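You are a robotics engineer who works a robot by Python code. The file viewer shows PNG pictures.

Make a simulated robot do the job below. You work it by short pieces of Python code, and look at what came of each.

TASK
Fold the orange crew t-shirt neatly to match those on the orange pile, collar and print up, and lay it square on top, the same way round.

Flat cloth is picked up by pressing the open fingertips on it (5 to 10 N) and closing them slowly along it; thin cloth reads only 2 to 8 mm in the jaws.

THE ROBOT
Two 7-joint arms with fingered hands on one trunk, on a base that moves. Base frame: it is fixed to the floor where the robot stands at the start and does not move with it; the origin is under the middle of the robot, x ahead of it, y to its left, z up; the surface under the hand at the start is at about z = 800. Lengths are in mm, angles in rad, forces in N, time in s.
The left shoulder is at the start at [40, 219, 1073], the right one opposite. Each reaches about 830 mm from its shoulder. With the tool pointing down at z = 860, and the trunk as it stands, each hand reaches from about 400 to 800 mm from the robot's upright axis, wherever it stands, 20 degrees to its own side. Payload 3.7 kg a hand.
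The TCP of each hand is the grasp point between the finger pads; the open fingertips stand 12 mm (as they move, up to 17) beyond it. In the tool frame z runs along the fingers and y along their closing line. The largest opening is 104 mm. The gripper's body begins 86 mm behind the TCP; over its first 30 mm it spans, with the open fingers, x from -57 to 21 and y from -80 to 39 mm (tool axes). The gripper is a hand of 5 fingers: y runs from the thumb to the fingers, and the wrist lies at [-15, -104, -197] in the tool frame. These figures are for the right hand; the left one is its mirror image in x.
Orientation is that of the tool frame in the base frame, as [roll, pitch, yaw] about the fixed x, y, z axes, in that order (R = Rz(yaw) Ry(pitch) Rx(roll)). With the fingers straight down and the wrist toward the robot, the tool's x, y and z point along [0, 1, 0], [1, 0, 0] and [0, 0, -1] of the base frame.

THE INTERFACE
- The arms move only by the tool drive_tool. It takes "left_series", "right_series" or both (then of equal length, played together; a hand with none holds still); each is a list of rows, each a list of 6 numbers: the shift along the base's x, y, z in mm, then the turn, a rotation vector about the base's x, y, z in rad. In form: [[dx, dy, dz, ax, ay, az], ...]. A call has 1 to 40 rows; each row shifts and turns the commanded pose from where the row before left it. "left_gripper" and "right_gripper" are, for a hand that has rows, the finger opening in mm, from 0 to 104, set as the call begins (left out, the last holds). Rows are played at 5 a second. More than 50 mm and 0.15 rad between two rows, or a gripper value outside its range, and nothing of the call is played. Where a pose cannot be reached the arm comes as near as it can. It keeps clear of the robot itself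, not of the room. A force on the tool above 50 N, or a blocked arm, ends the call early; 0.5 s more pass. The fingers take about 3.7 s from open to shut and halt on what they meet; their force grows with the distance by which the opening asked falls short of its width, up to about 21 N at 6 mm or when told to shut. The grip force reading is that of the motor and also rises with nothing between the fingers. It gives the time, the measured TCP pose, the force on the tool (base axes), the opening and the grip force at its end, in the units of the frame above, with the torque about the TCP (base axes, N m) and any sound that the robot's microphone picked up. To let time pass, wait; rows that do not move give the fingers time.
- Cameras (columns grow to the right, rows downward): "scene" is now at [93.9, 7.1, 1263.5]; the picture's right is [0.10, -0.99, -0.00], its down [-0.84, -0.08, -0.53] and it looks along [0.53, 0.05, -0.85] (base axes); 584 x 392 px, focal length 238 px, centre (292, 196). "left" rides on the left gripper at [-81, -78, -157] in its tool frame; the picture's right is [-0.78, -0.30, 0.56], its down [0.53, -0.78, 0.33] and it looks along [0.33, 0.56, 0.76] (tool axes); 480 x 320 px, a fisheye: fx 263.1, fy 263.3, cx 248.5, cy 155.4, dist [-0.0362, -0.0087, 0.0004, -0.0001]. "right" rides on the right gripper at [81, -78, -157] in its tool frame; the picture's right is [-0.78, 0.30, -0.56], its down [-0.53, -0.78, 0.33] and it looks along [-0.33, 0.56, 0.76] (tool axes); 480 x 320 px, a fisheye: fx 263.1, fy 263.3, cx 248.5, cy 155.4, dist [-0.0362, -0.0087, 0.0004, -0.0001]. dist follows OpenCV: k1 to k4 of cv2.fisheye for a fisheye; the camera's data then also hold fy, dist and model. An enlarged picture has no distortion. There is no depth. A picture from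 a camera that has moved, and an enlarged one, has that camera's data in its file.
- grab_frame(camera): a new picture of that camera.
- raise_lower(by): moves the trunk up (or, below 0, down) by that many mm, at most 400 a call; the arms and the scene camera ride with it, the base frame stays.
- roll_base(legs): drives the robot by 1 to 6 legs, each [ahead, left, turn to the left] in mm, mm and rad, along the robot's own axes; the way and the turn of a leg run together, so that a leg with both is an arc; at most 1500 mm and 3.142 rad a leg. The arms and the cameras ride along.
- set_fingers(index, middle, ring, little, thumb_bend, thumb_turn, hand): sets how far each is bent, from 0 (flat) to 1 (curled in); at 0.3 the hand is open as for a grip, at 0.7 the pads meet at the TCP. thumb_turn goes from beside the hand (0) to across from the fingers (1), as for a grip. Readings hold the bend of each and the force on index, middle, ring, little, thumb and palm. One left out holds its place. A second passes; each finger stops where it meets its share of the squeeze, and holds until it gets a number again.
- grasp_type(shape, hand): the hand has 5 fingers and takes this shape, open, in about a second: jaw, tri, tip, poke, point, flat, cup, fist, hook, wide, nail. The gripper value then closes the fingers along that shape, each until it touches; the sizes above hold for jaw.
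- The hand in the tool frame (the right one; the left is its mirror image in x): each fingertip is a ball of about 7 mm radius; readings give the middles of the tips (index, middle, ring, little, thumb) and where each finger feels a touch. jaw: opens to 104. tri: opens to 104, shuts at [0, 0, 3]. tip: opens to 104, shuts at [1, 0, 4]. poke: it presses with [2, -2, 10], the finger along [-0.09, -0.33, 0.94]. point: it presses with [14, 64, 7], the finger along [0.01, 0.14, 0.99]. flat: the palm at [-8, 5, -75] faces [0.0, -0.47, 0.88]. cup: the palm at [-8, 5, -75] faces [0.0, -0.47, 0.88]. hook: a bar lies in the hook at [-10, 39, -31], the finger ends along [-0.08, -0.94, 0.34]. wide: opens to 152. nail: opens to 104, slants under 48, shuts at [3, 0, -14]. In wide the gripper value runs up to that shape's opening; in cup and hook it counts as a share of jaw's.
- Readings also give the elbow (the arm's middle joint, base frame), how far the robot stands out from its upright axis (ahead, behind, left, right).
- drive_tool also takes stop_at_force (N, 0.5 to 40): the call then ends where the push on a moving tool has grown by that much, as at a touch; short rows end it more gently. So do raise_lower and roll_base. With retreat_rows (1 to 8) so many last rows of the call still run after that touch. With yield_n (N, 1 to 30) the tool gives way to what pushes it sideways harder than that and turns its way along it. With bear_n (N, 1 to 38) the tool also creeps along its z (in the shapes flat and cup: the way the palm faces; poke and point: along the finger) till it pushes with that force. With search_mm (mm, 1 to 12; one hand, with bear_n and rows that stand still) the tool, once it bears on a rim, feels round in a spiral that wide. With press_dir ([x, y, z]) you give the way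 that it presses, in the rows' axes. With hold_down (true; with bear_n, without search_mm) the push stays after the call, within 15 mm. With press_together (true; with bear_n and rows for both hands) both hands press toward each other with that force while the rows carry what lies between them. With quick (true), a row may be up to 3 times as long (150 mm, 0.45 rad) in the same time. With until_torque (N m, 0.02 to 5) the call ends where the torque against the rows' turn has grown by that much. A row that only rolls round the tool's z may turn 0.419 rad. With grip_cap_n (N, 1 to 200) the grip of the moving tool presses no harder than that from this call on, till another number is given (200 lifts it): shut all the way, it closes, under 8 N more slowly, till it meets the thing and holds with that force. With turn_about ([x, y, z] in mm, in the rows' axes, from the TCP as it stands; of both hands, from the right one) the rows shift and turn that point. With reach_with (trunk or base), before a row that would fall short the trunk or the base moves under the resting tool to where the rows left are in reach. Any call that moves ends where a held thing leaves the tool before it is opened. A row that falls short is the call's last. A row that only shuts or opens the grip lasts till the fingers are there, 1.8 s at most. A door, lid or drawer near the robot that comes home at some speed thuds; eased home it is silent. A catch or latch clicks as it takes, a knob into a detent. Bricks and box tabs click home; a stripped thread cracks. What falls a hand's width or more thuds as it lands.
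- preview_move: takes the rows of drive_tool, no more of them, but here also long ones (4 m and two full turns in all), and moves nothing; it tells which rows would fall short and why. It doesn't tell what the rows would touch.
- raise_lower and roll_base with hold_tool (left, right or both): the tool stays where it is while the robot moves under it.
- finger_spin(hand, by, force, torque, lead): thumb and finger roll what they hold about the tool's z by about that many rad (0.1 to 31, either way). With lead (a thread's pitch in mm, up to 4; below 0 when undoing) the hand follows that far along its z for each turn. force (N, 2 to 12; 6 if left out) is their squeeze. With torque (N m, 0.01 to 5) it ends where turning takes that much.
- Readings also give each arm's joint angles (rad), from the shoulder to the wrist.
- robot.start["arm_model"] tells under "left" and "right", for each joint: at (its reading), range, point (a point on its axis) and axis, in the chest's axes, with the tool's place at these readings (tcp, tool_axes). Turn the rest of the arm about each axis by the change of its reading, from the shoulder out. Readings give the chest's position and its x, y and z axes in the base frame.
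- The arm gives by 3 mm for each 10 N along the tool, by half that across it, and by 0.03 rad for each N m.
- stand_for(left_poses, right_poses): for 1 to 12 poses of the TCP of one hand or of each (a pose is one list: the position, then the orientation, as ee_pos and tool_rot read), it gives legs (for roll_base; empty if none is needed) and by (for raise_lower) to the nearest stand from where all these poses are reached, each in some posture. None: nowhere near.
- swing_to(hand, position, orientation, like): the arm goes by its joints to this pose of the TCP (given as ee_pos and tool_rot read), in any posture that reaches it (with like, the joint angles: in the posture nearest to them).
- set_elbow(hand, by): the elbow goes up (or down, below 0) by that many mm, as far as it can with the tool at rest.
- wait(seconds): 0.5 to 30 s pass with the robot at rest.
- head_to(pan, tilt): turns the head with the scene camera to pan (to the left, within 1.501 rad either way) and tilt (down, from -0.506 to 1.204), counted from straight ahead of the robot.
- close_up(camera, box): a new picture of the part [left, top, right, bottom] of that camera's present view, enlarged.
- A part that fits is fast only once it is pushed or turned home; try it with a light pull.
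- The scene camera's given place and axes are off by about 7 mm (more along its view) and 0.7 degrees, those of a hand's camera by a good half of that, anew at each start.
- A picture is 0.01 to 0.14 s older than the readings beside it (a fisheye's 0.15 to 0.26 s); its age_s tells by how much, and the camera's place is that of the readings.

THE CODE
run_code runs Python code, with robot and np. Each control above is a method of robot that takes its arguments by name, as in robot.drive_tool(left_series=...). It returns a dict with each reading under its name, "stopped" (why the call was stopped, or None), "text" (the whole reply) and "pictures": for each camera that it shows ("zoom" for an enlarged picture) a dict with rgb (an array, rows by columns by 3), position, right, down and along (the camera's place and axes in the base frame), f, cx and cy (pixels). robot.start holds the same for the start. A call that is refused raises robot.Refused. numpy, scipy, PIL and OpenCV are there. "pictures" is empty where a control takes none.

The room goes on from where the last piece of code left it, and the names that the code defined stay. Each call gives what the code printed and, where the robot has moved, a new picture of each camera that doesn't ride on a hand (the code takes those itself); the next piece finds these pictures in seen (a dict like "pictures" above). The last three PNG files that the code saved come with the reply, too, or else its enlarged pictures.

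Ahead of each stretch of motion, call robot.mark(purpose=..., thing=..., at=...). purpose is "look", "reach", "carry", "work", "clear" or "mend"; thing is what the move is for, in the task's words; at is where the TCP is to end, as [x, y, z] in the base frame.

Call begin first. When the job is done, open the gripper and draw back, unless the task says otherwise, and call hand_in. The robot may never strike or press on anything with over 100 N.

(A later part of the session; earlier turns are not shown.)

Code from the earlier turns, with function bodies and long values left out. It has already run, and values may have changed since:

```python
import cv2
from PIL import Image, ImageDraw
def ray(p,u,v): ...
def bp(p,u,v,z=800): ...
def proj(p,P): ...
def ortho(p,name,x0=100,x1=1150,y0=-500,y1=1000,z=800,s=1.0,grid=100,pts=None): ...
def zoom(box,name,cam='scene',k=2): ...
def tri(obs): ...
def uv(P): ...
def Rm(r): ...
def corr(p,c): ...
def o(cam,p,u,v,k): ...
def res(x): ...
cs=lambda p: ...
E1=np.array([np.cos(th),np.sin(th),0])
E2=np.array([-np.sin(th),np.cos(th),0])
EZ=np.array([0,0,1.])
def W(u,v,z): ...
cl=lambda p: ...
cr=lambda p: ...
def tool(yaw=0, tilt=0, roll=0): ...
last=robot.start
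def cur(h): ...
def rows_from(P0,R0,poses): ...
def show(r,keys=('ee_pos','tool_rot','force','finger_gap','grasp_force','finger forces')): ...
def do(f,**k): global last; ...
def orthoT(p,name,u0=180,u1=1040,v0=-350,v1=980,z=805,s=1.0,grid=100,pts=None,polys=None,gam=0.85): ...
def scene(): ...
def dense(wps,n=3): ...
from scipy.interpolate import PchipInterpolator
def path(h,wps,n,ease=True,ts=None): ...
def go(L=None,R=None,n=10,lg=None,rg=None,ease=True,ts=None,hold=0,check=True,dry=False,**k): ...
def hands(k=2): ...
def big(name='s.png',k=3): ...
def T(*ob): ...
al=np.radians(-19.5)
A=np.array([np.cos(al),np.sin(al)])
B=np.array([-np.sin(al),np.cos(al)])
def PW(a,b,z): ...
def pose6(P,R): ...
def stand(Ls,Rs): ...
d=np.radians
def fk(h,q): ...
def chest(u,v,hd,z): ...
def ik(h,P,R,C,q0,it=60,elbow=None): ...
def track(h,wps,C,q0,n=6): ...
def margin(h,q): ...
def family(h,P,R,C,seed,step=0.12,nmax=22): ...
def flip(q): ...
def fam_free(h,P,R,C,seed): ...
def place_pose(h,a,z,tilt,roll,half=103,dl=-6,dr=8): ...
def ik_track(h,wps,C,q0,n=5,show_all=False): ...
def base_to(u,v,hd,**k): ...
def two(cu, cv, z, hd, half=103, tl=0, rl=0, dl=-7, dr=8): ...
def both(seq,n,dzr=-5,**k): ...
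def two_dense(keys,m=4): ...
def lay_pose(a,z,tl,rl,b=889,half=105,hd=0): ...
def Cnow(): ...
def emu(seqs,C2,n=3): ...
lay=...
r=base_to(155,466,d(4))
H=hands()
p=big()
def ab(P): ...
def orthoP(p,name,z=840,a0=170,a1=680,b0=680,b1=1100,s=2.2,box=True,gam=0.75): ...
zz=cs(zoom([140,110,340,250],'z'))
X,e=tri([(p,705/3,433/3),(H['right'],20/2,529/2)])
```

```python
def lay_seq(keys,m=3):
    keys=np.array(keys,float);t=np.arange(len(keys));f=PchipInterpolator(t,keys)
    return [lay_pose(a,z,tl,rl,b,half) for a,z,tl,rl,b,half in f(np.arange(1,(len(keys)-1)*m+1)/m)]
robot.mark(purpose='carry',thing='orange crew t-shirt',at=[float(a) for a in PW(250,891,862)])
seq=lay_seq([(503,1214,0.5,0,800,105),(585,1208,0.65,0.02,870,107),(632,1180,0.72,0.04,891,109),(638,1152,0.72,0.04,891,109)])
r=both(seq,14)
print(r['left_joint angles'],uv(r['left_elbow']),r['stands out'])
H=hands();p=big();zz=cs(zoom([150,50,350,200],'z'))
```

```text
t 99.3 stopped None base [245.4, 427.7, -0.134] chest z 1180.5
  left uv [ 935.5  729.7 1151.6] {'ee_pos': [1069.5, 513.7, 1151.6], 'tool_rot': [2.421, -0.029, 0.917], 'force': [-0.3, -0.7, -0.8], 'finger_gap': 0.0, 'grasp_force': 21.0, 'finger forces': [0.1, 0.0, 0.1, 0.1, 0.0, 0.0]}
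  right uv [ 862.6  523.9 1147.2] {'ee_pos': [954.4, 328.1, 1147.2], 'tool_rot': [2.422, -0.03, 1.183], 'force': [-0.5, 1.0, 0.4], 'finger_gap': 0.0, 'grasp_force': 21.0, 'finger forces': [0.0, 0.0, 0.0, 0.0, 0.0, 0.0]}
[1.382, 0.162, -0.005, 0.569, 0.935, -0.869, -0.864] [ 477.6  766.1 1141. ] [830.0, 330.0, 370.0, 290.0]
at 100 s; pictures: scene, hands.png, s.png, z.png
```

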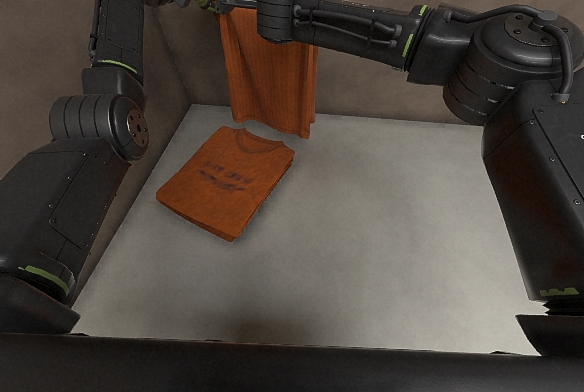

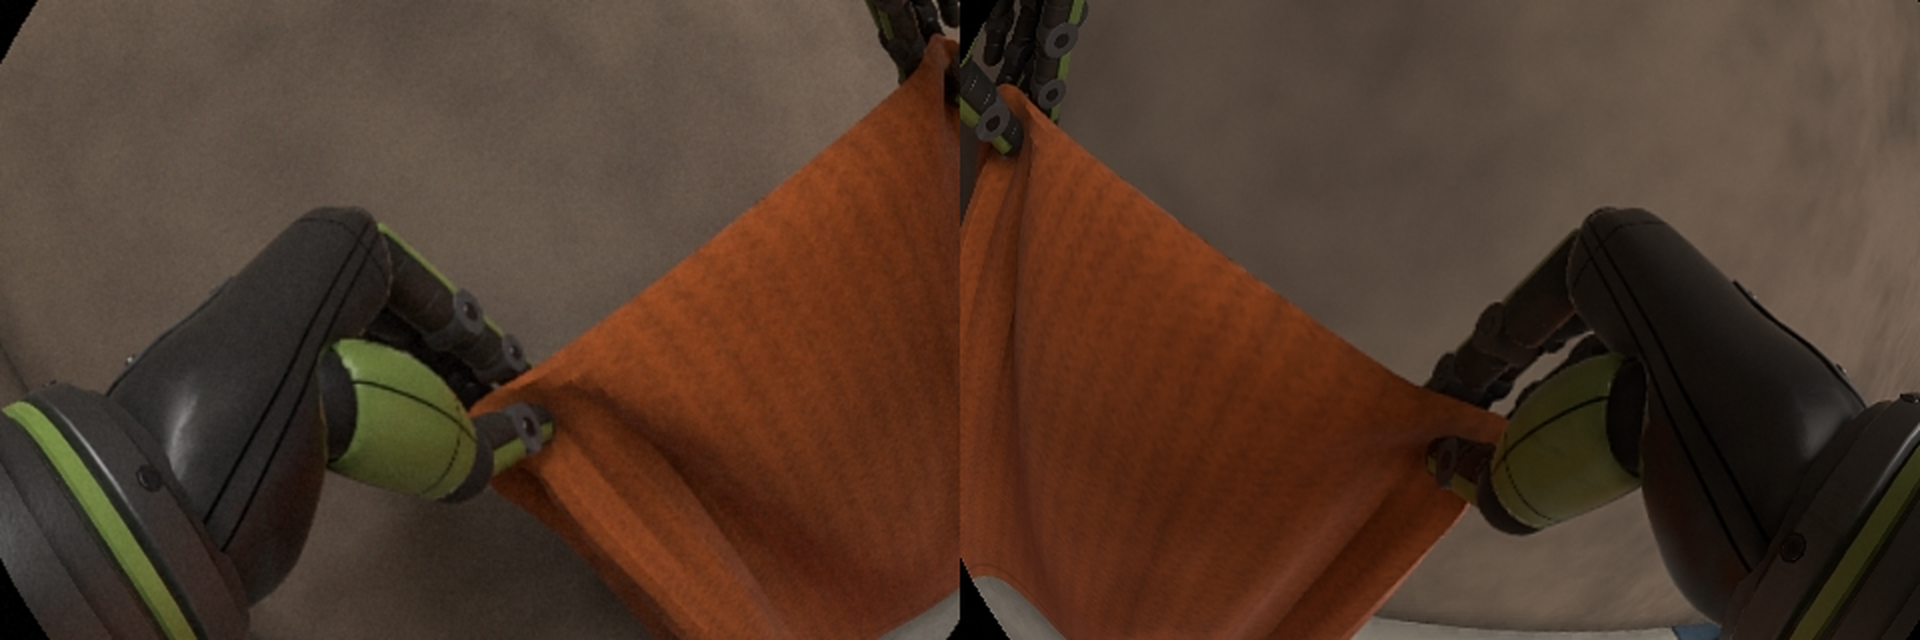

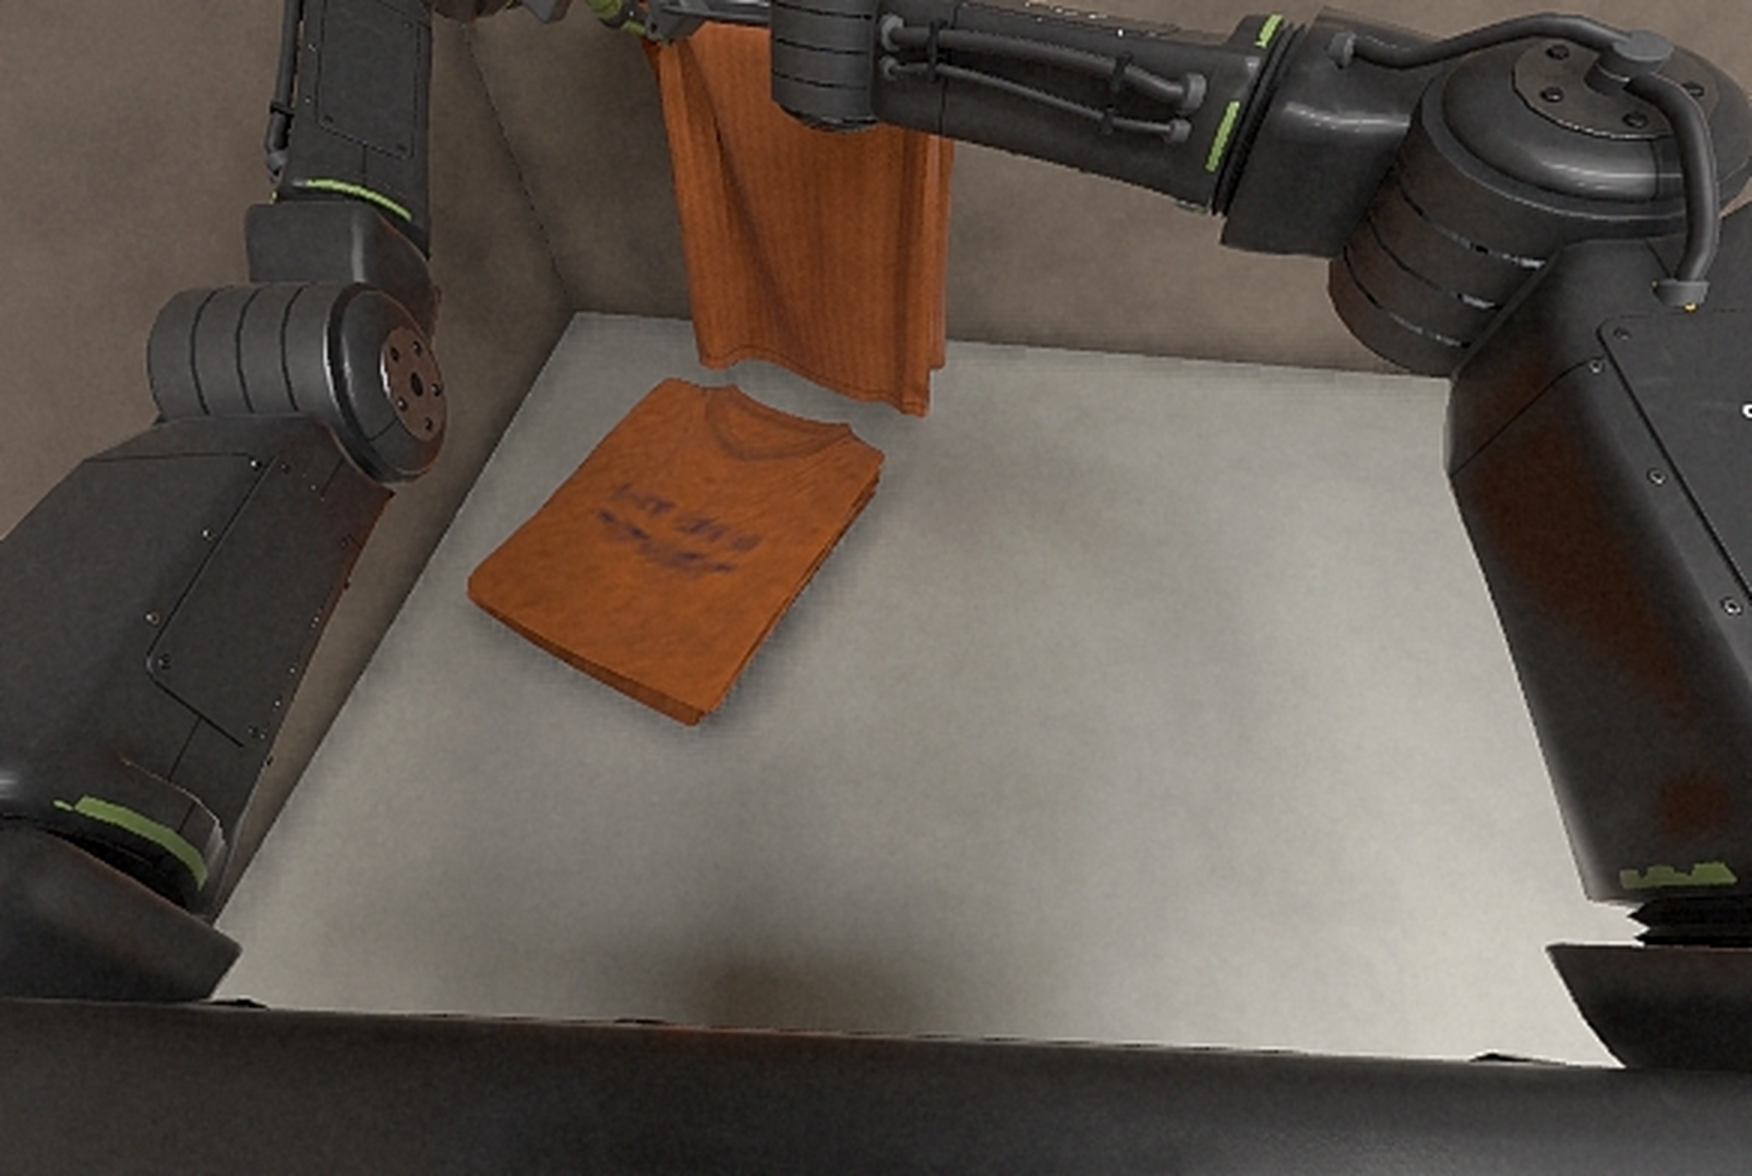

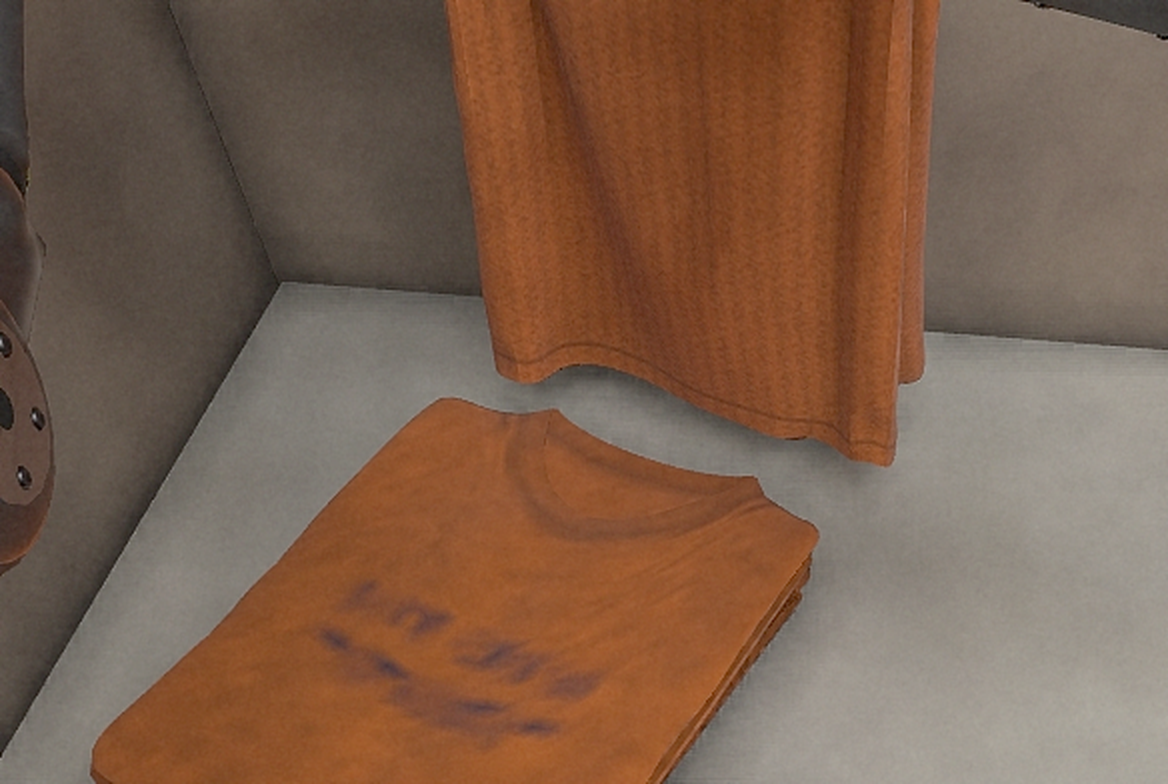

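```python
print([ab(bp(zz,x_/2,y_/2,838)) for x_,y_ in[(498,372),(575,365),(790,439),(890,465),(920,380)]])
seq=lay_seq([(638,1152,0.72,0.04,891,109),(620,1136,0.69,0.05,893,109),(585,1121,0.64,0.08,895,109),(525,1088,0.55,0.12,895,109),(440,1020,0.42,0.17,894,109)])
r=both(seq,16)
print(r['left_joint angles'],uv(r['left_elbow']),r['stands out'])
H=hands();p=big();zz=cs(zoom([150,70,350,220],'z'))
```

```text
[array([ 584.6, 1007.8,  838. ]), array([613.1, 966.4, 838. ]), array([612. , 807.4, 838. ]), array([618.3, 741.9, 838. ]), array([700. , 757.2, 838. ])]
t 103.7 stopped None base [245.4, 427.7, -0.134] chest z 1179.3
  left uv [ 748.8  798.2 1020.3] {'ee_pos': [901.7, 620.4, 1020.3], 'tool_rot': [2.714, -0.156, 0.968], 'force': [-0.3, -0.6, -0.2], 'finger_gap': 0.0, 'grasp_force': 21.1, 'finger forces': [0.1, 0.1, 0.0, 0.0, 0.1, 0.1]}
  right uv [ 675.7  593.5 1014.9] {'ee_pos': [786.6, 435.9, 1014.9], 'tool_rot': [2.712, -0.154, 1.222], 'force': [0.0, -0.1, 0.3], 'finger_gap': 0.0, 'grasp_force': 20.9, 'finger forces': [0.1, 0.0, 0.0, 0.1, 0.0, 0.1]}
[0.684, 0.438, 0.005, 1.653, 0.777, -1.29, -0.435] [357.  841.3 968.9] [660.0, 330.0, 420.0, 280.0]
at 105 s; pictures: scene, hands.png, s.png, z.png
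```

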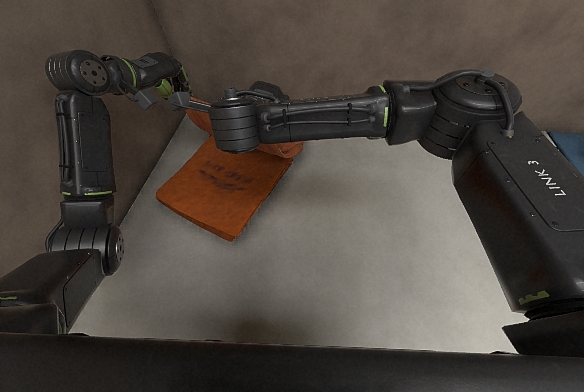

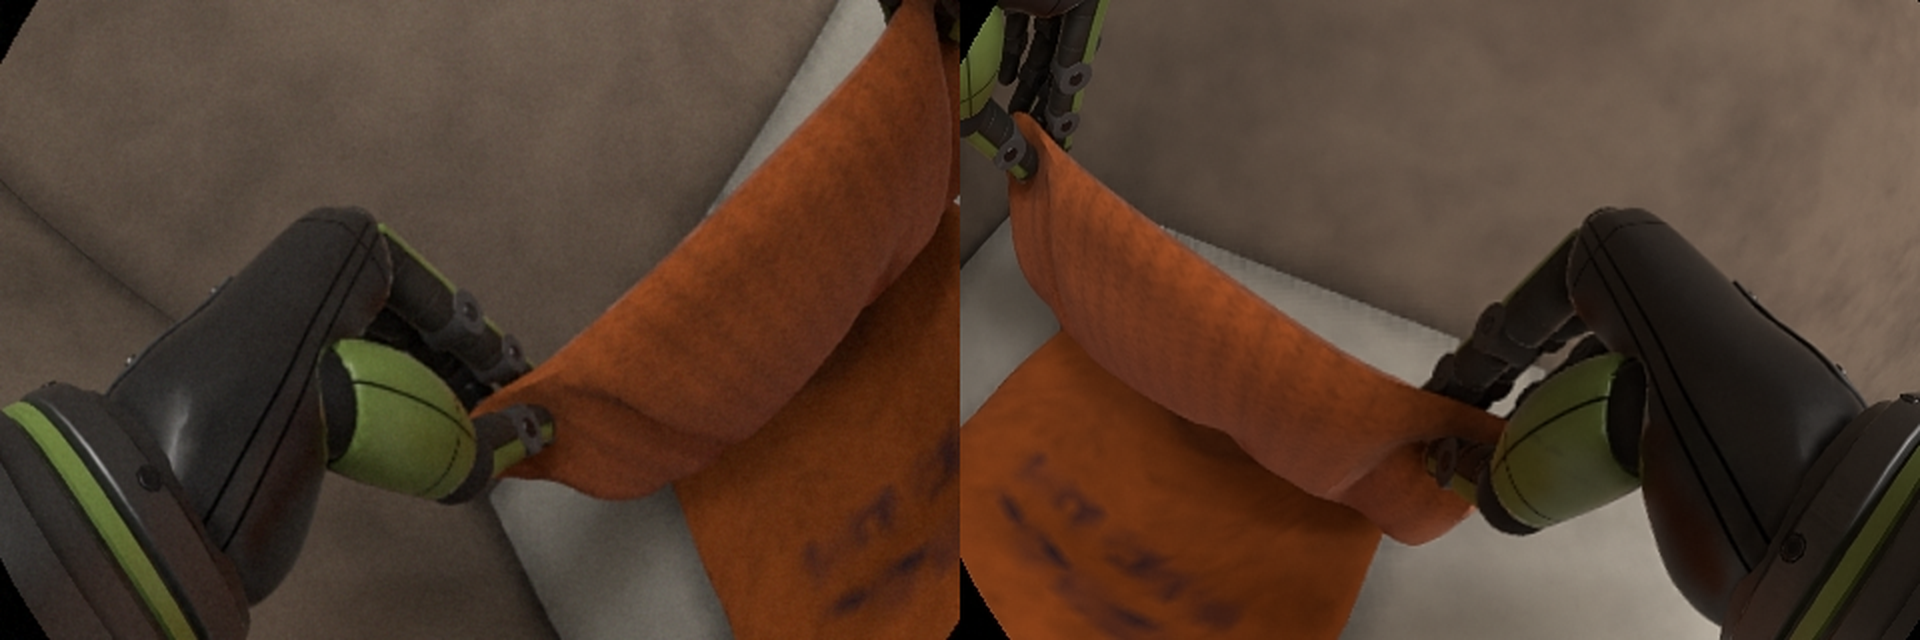

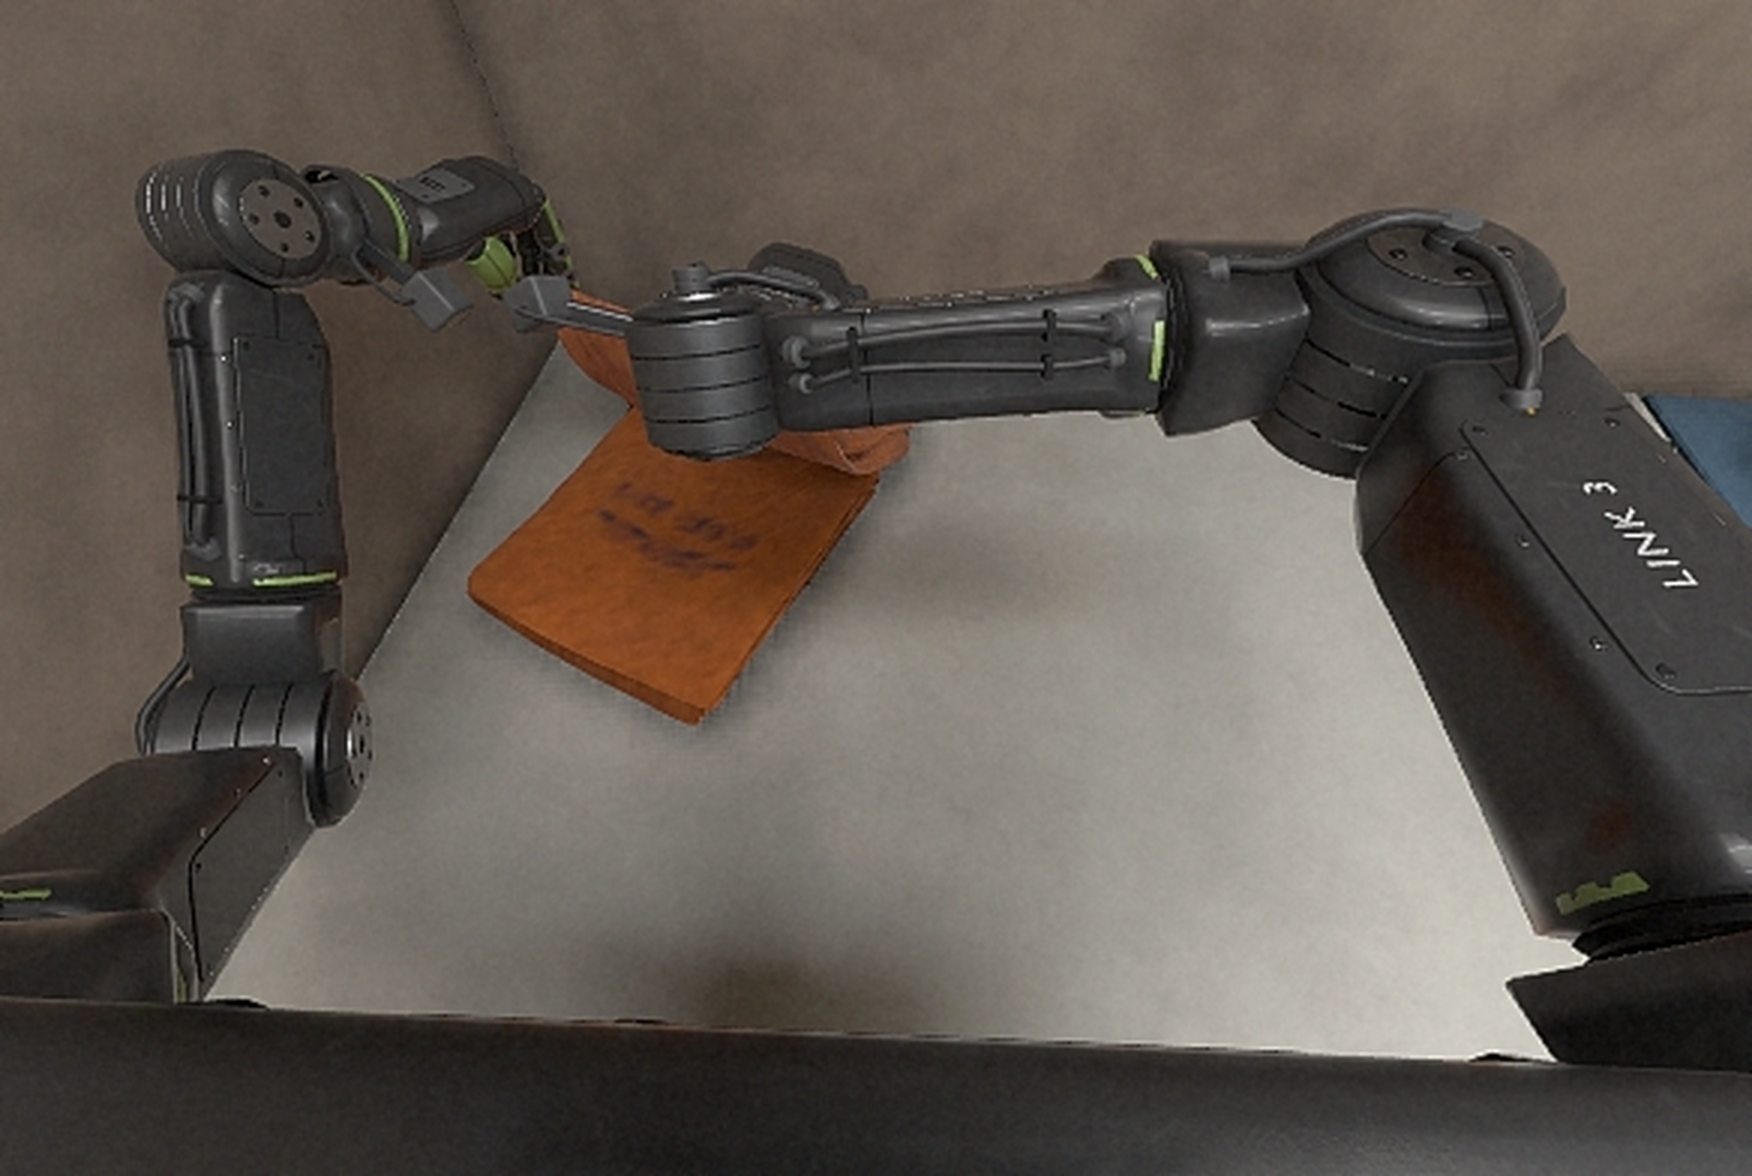

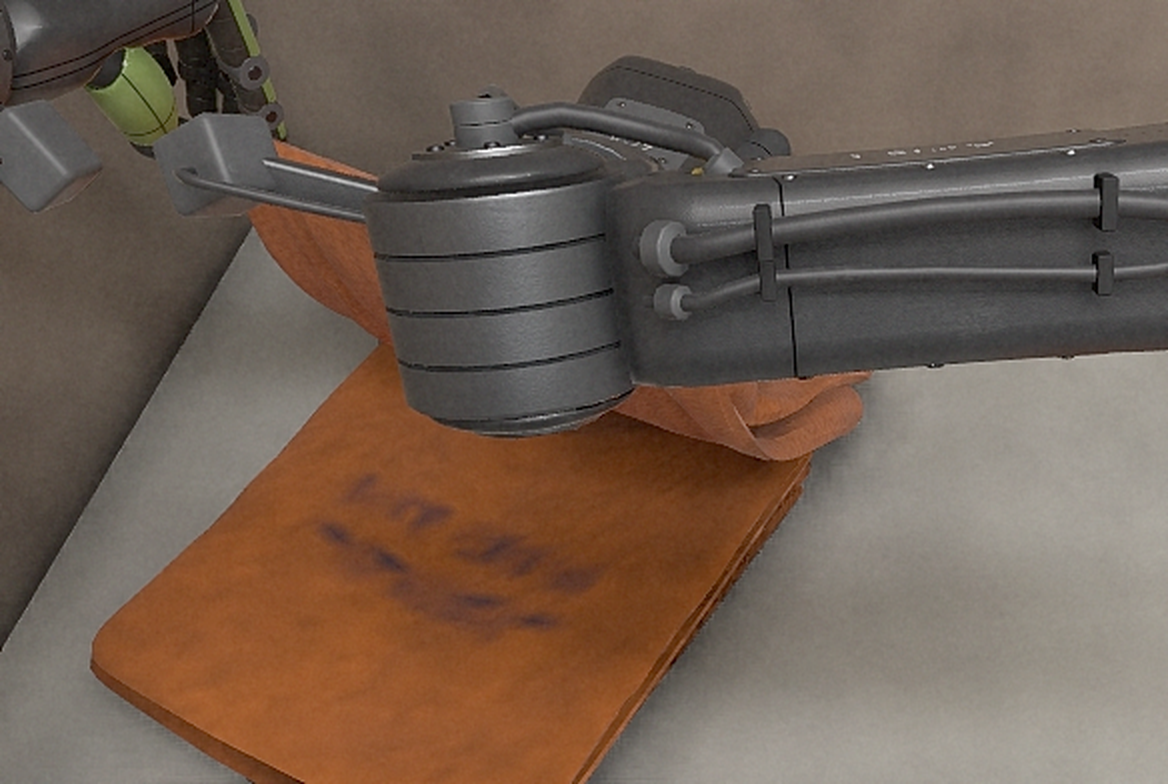

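```python
seq=lay_seq([(440,1020,0.42,0.17,894,109),(360,953,0.3,0.23,893,109),(290,897,0.19,0.28,892,108.5)])
r=both(seq,12)
print(r['left_joint angles'],uv(r['left_elbow']),r['stands out'],r['right_joint angles'])
H=hands();p=big()
```

```text
t 108.9 stopped None base [245.4, 427.7, -0.134] chest z 1180.5
  left uv [607.8 846.1 897.3] {'ee_pos': [774.1, 697.2, 897.3], 'tool_rot': [2.948, -0.273, 0.948], 'force': [-0.3, -0.8, 0.0], 'finger_gap': 0.0, 'grasp_force': 20.8, 'finger forces': [0.0, 0.0, 0.1, 0.1, 0.0, 0.1]}
  right uv [536.1 640.8 892.2] {'ee_pos': [660.3, 511.9, 892.2], 'tool_rot': [2.944, -0.276, 1.21], 'force': [0.4, 0.0, 0.5], 'finger_gap': 0.0, 'grasp_force': 21.2, 'finger forces': [0.1, 0.0, 0.0, 0.0, 0.0, 0.1]}
[0.136, 0.557, 0.178, 2.007, 0.749, -1.299, -0.483] [213.3 866.4 918. ] [520.0, 330.0, 460.0, 280.0] [1.127, -0.084, -1.651, 1.806, 0.265, -1.848, 2.084]
at 109 s; pictures: scene, hands.png, s.png
```

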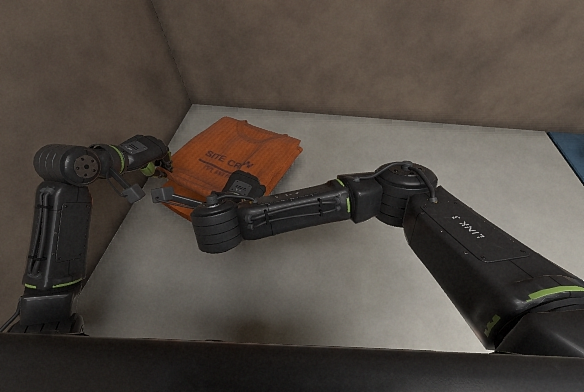

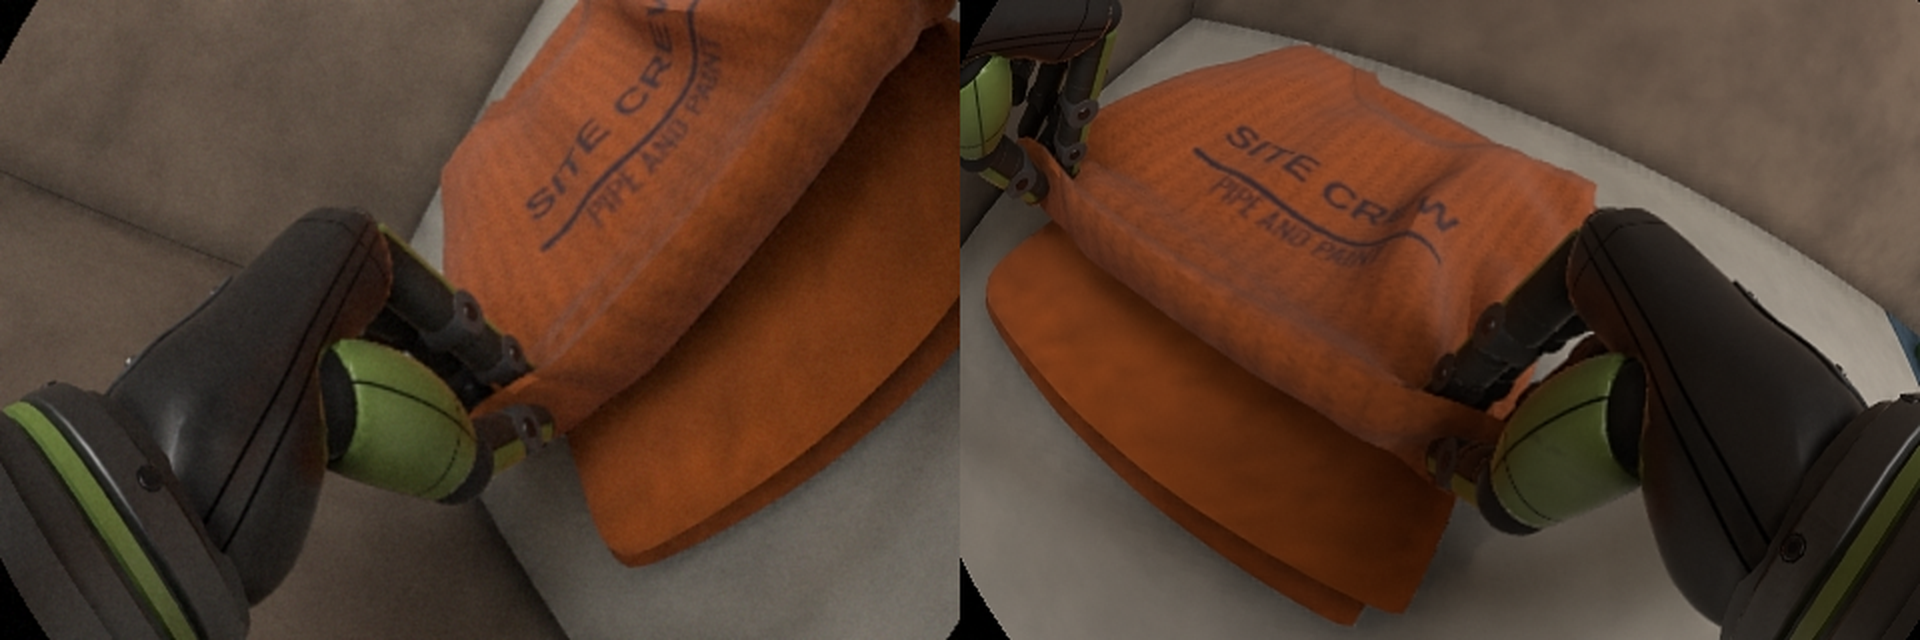

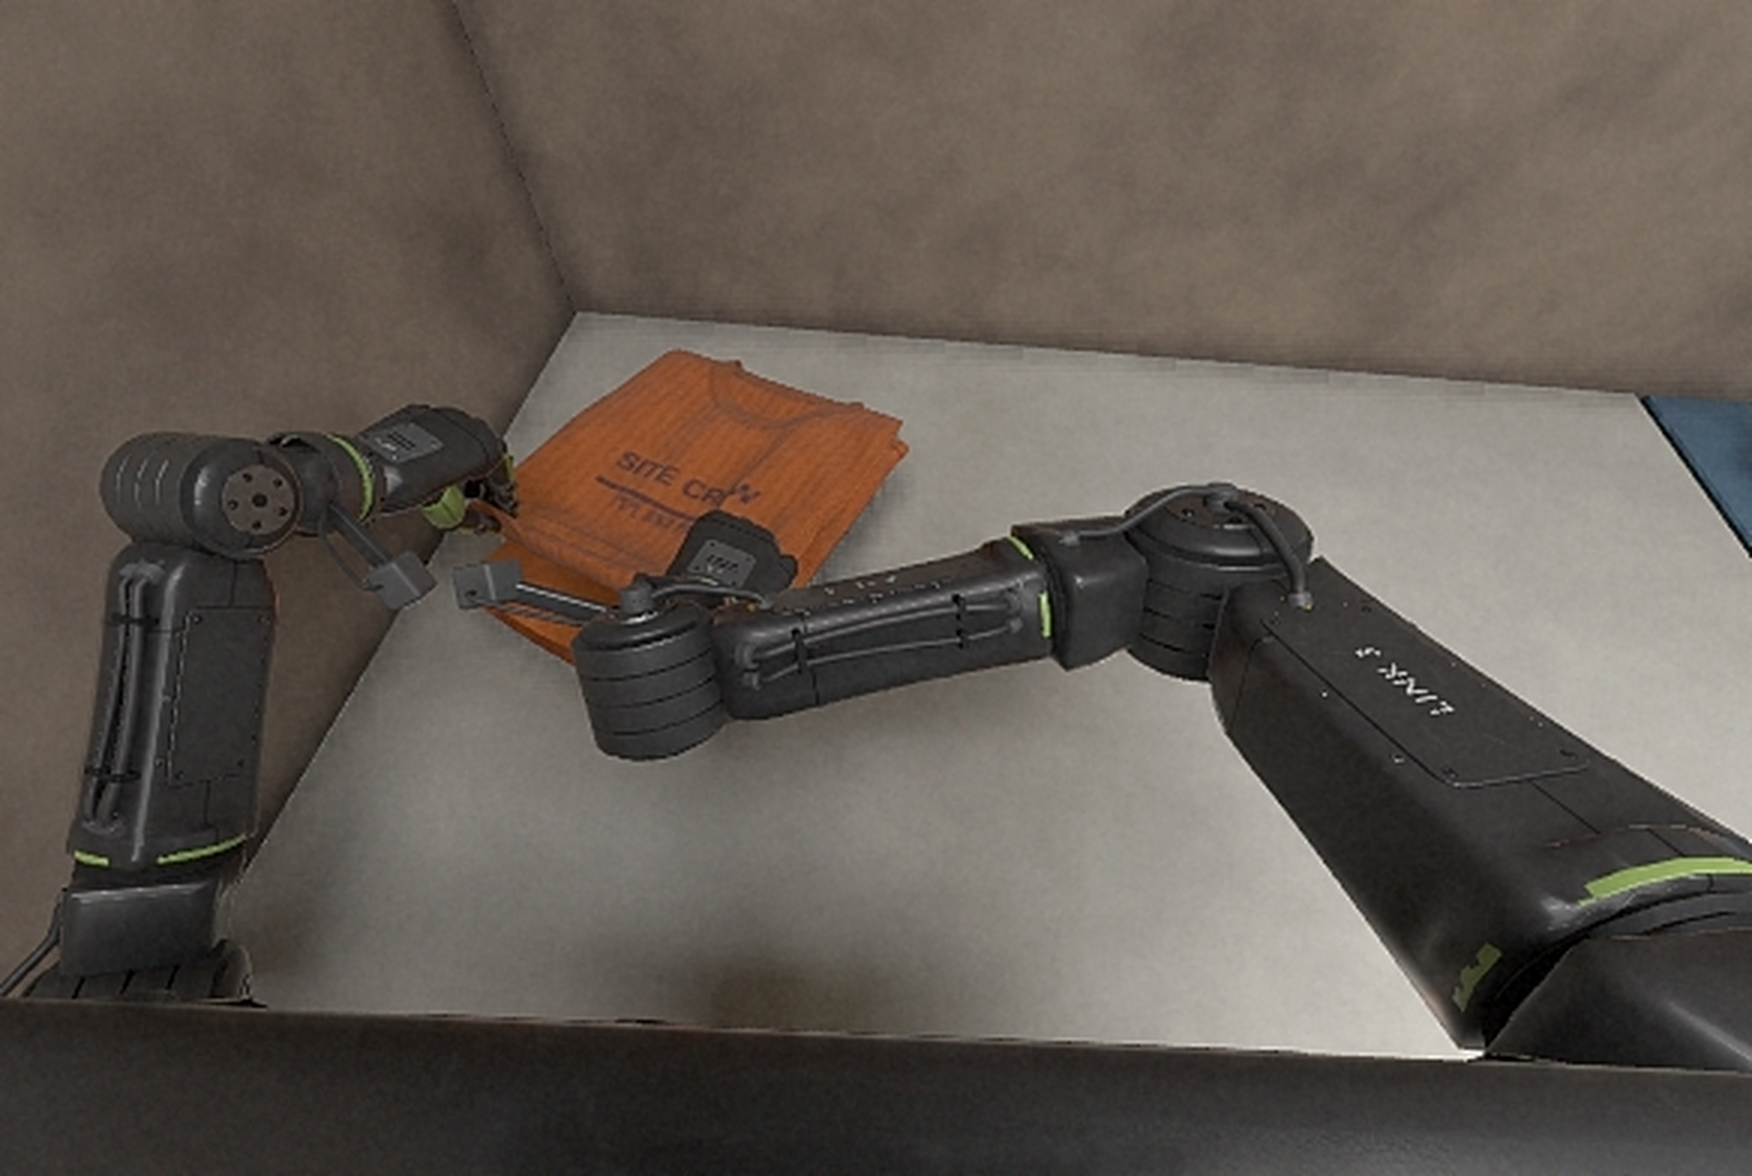

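```python
zz=cs(zoom([150,100,320,214],'z'));orthoP(zz,'op.png',z=858)
c=cr(zoom([60,10,340,200],'c',cam='right'))
```

```text
at 109 s; pictures: z.png, op.png, c.png
```

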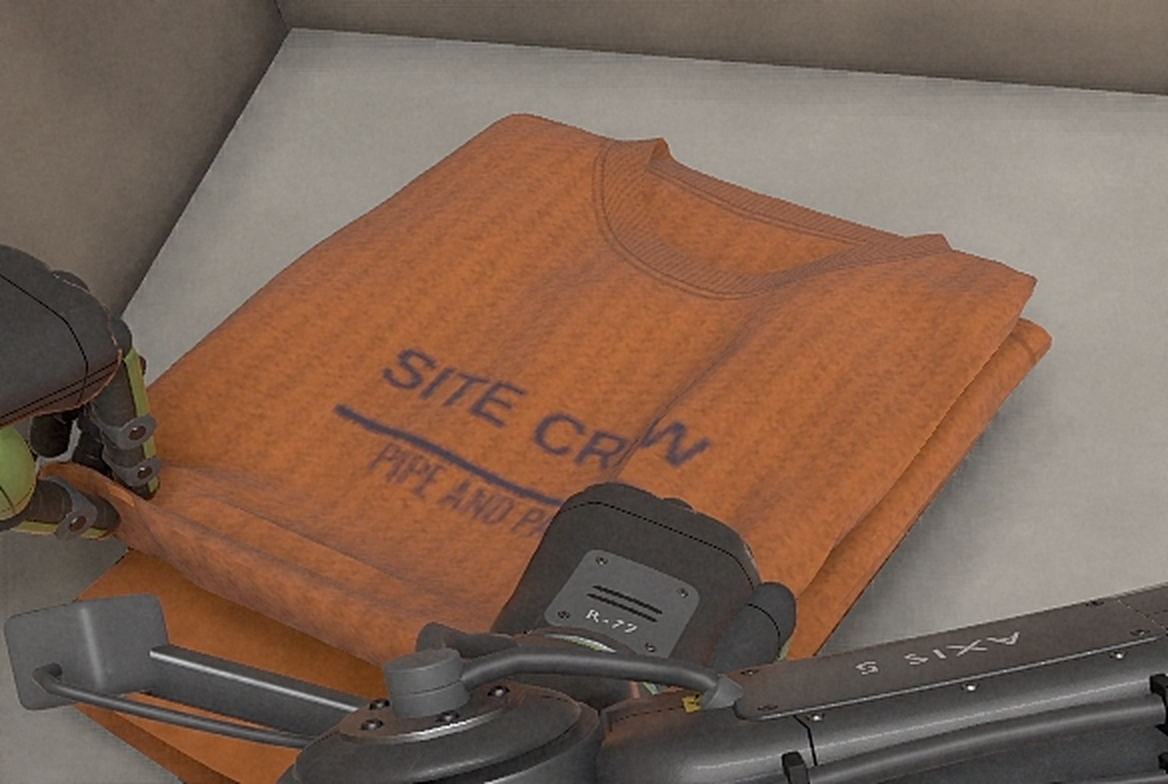

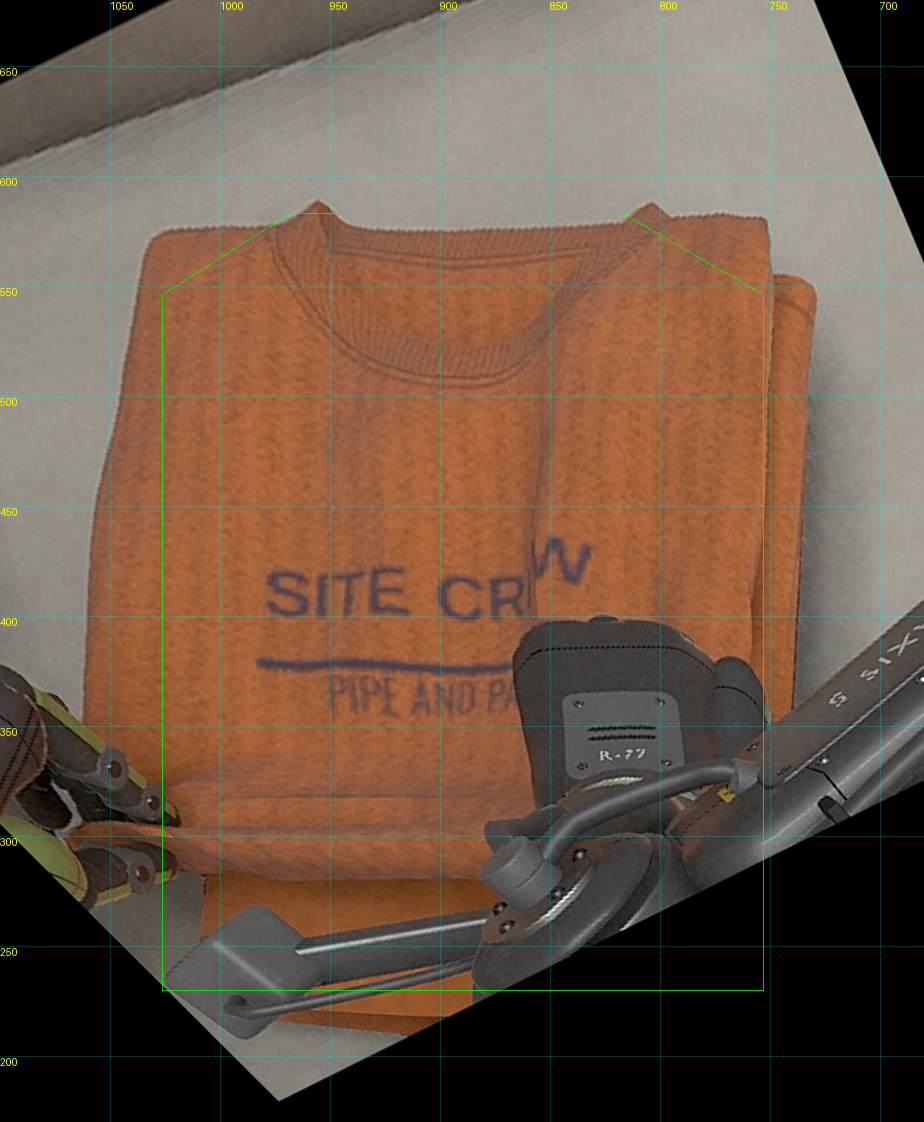

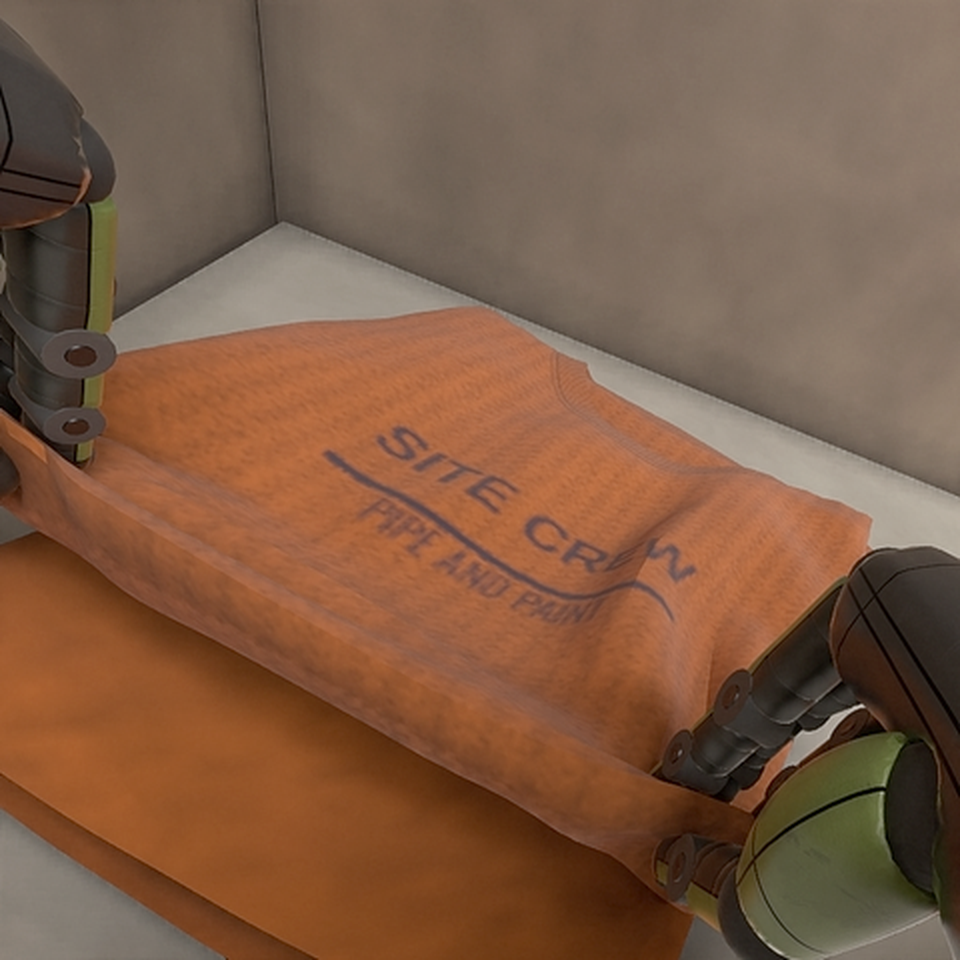

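```python
def TP(*ob):
    X,e=tri([(p_,u_/2,v_/2) for p_,u_,v_ in ob]);return ab(X),e
print('L shoulder',TP((zz,520,115),(c,470,308)))
print('R shoulder',TP((zz,1036,278),(c,871,520)))
print('collar L',TP((zz,663,139),(c,585,364)))
print('line L',TP((zz,336,409),(c,326,455)))
print('W',TP((zz,710,444),(c,694,572)),TP((zz,670,422),(c,660,542)))
print('C',TP((zz,535,432),(c,527,522)))
print('neck',TP((zz,730,298),(c,672,474)))
print('left edge',TP((zz,315,245),(c,310,322)))
for z in(840,848):print('hem R',ab(bp(zz,1052/2,340/2,z)),ab(bp(zz,900/2,555/2,z)),ab(bp(zz,815/2,655/2,z)))
```

```text
L shoulder (array([ 596.6, 1054.4,  835.4]), array([3.6, 3.6]))
R shoulder (array([575.2, 749.9, 863.5]), array([0.6, 0.6]))
collar L (array([609.6, 973. , 837.8]), array([0.8, 0.8]))
line L (array([377.1, 980.7, 859.4]), array([0.6, 0.6]))
W (array([422. , 823.3, 870.8]), array([0.5, 0.5])) (array([423.5, 843.1, 873.7]), array([0.3, 0.3]))
C (array([403.1, 898.5, 860.9]), array([0.4, 0.4]))
neck (array([507.5, 867.4, 859. ]), array([0.9, 0.9]))
left edge (array([ 453.1, 1054.8,  860. ]), array([0.3, 0.3]))
hem R [566.1 737.2 840. ] [427.2 740.8 840. ] [368.7 747.3 840. ]
hem R [558.5 734.  848. ] [421.9 737.6 848. ] [364.2 744.1 848. ]
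at 109 s; pictures: none, as the robot has not moved
```

```python
seq=lay_seq([(290,897,0.19,0.28,892,108.5),(268,880,0.16,0.28,889,107),(249,869,0.14,0.28,887,106)])
r=both(seq,6)
print(r['left_joint angles'],uv(r['left_elbow']),r['stands out'],r['right_joint angles'])
H=hands();p=scene();zz=cs(zoom([140,105,320,226],'z'));orthoP(zz,'op.png',z=858)
```

```text
t 110.6 stopped None base [245.5, 427.7, -0.134] chest z 1180.7
  left uv [566.3 852.  869.7] {'ee_pos': [734.8, 711.8, 869.7], 'tool_rot': [2.987, -0.279, 0.937], 'force': [1.5, -0.2, 2.4], 'finger_gap': 0.0, 'grasp_force': 21.1, 'finger forces': [0.0, 0.1, 0.1, 0.0, 0.0, 0.1]}
  right uv [495.6 652.9 864.7] {'ee_pos': [623.3, 532.3, 864.7], 'tool_rot': [2.992, -0.276, 1.196], 'force': [1.7, -1.4, 3.3], 'finger_gap': 0.0, 'grasp_force': 21.3, 'finger forces': [0.0, 0.0, 0.1, 0.1, 0.0, 0.0]}
[-0.033, 0.55, 0.255, 2.082, 0.759, -1.269, -0.524] [168.4 861.7 912.2] [480.0, 330.0, 460.0, 280.0] [0.955, -0.134, -1.632, 1.792, 0.136, -1.897, 2.04]
at 111 s; pictures: scene, hands.png, z.png, op.png
```

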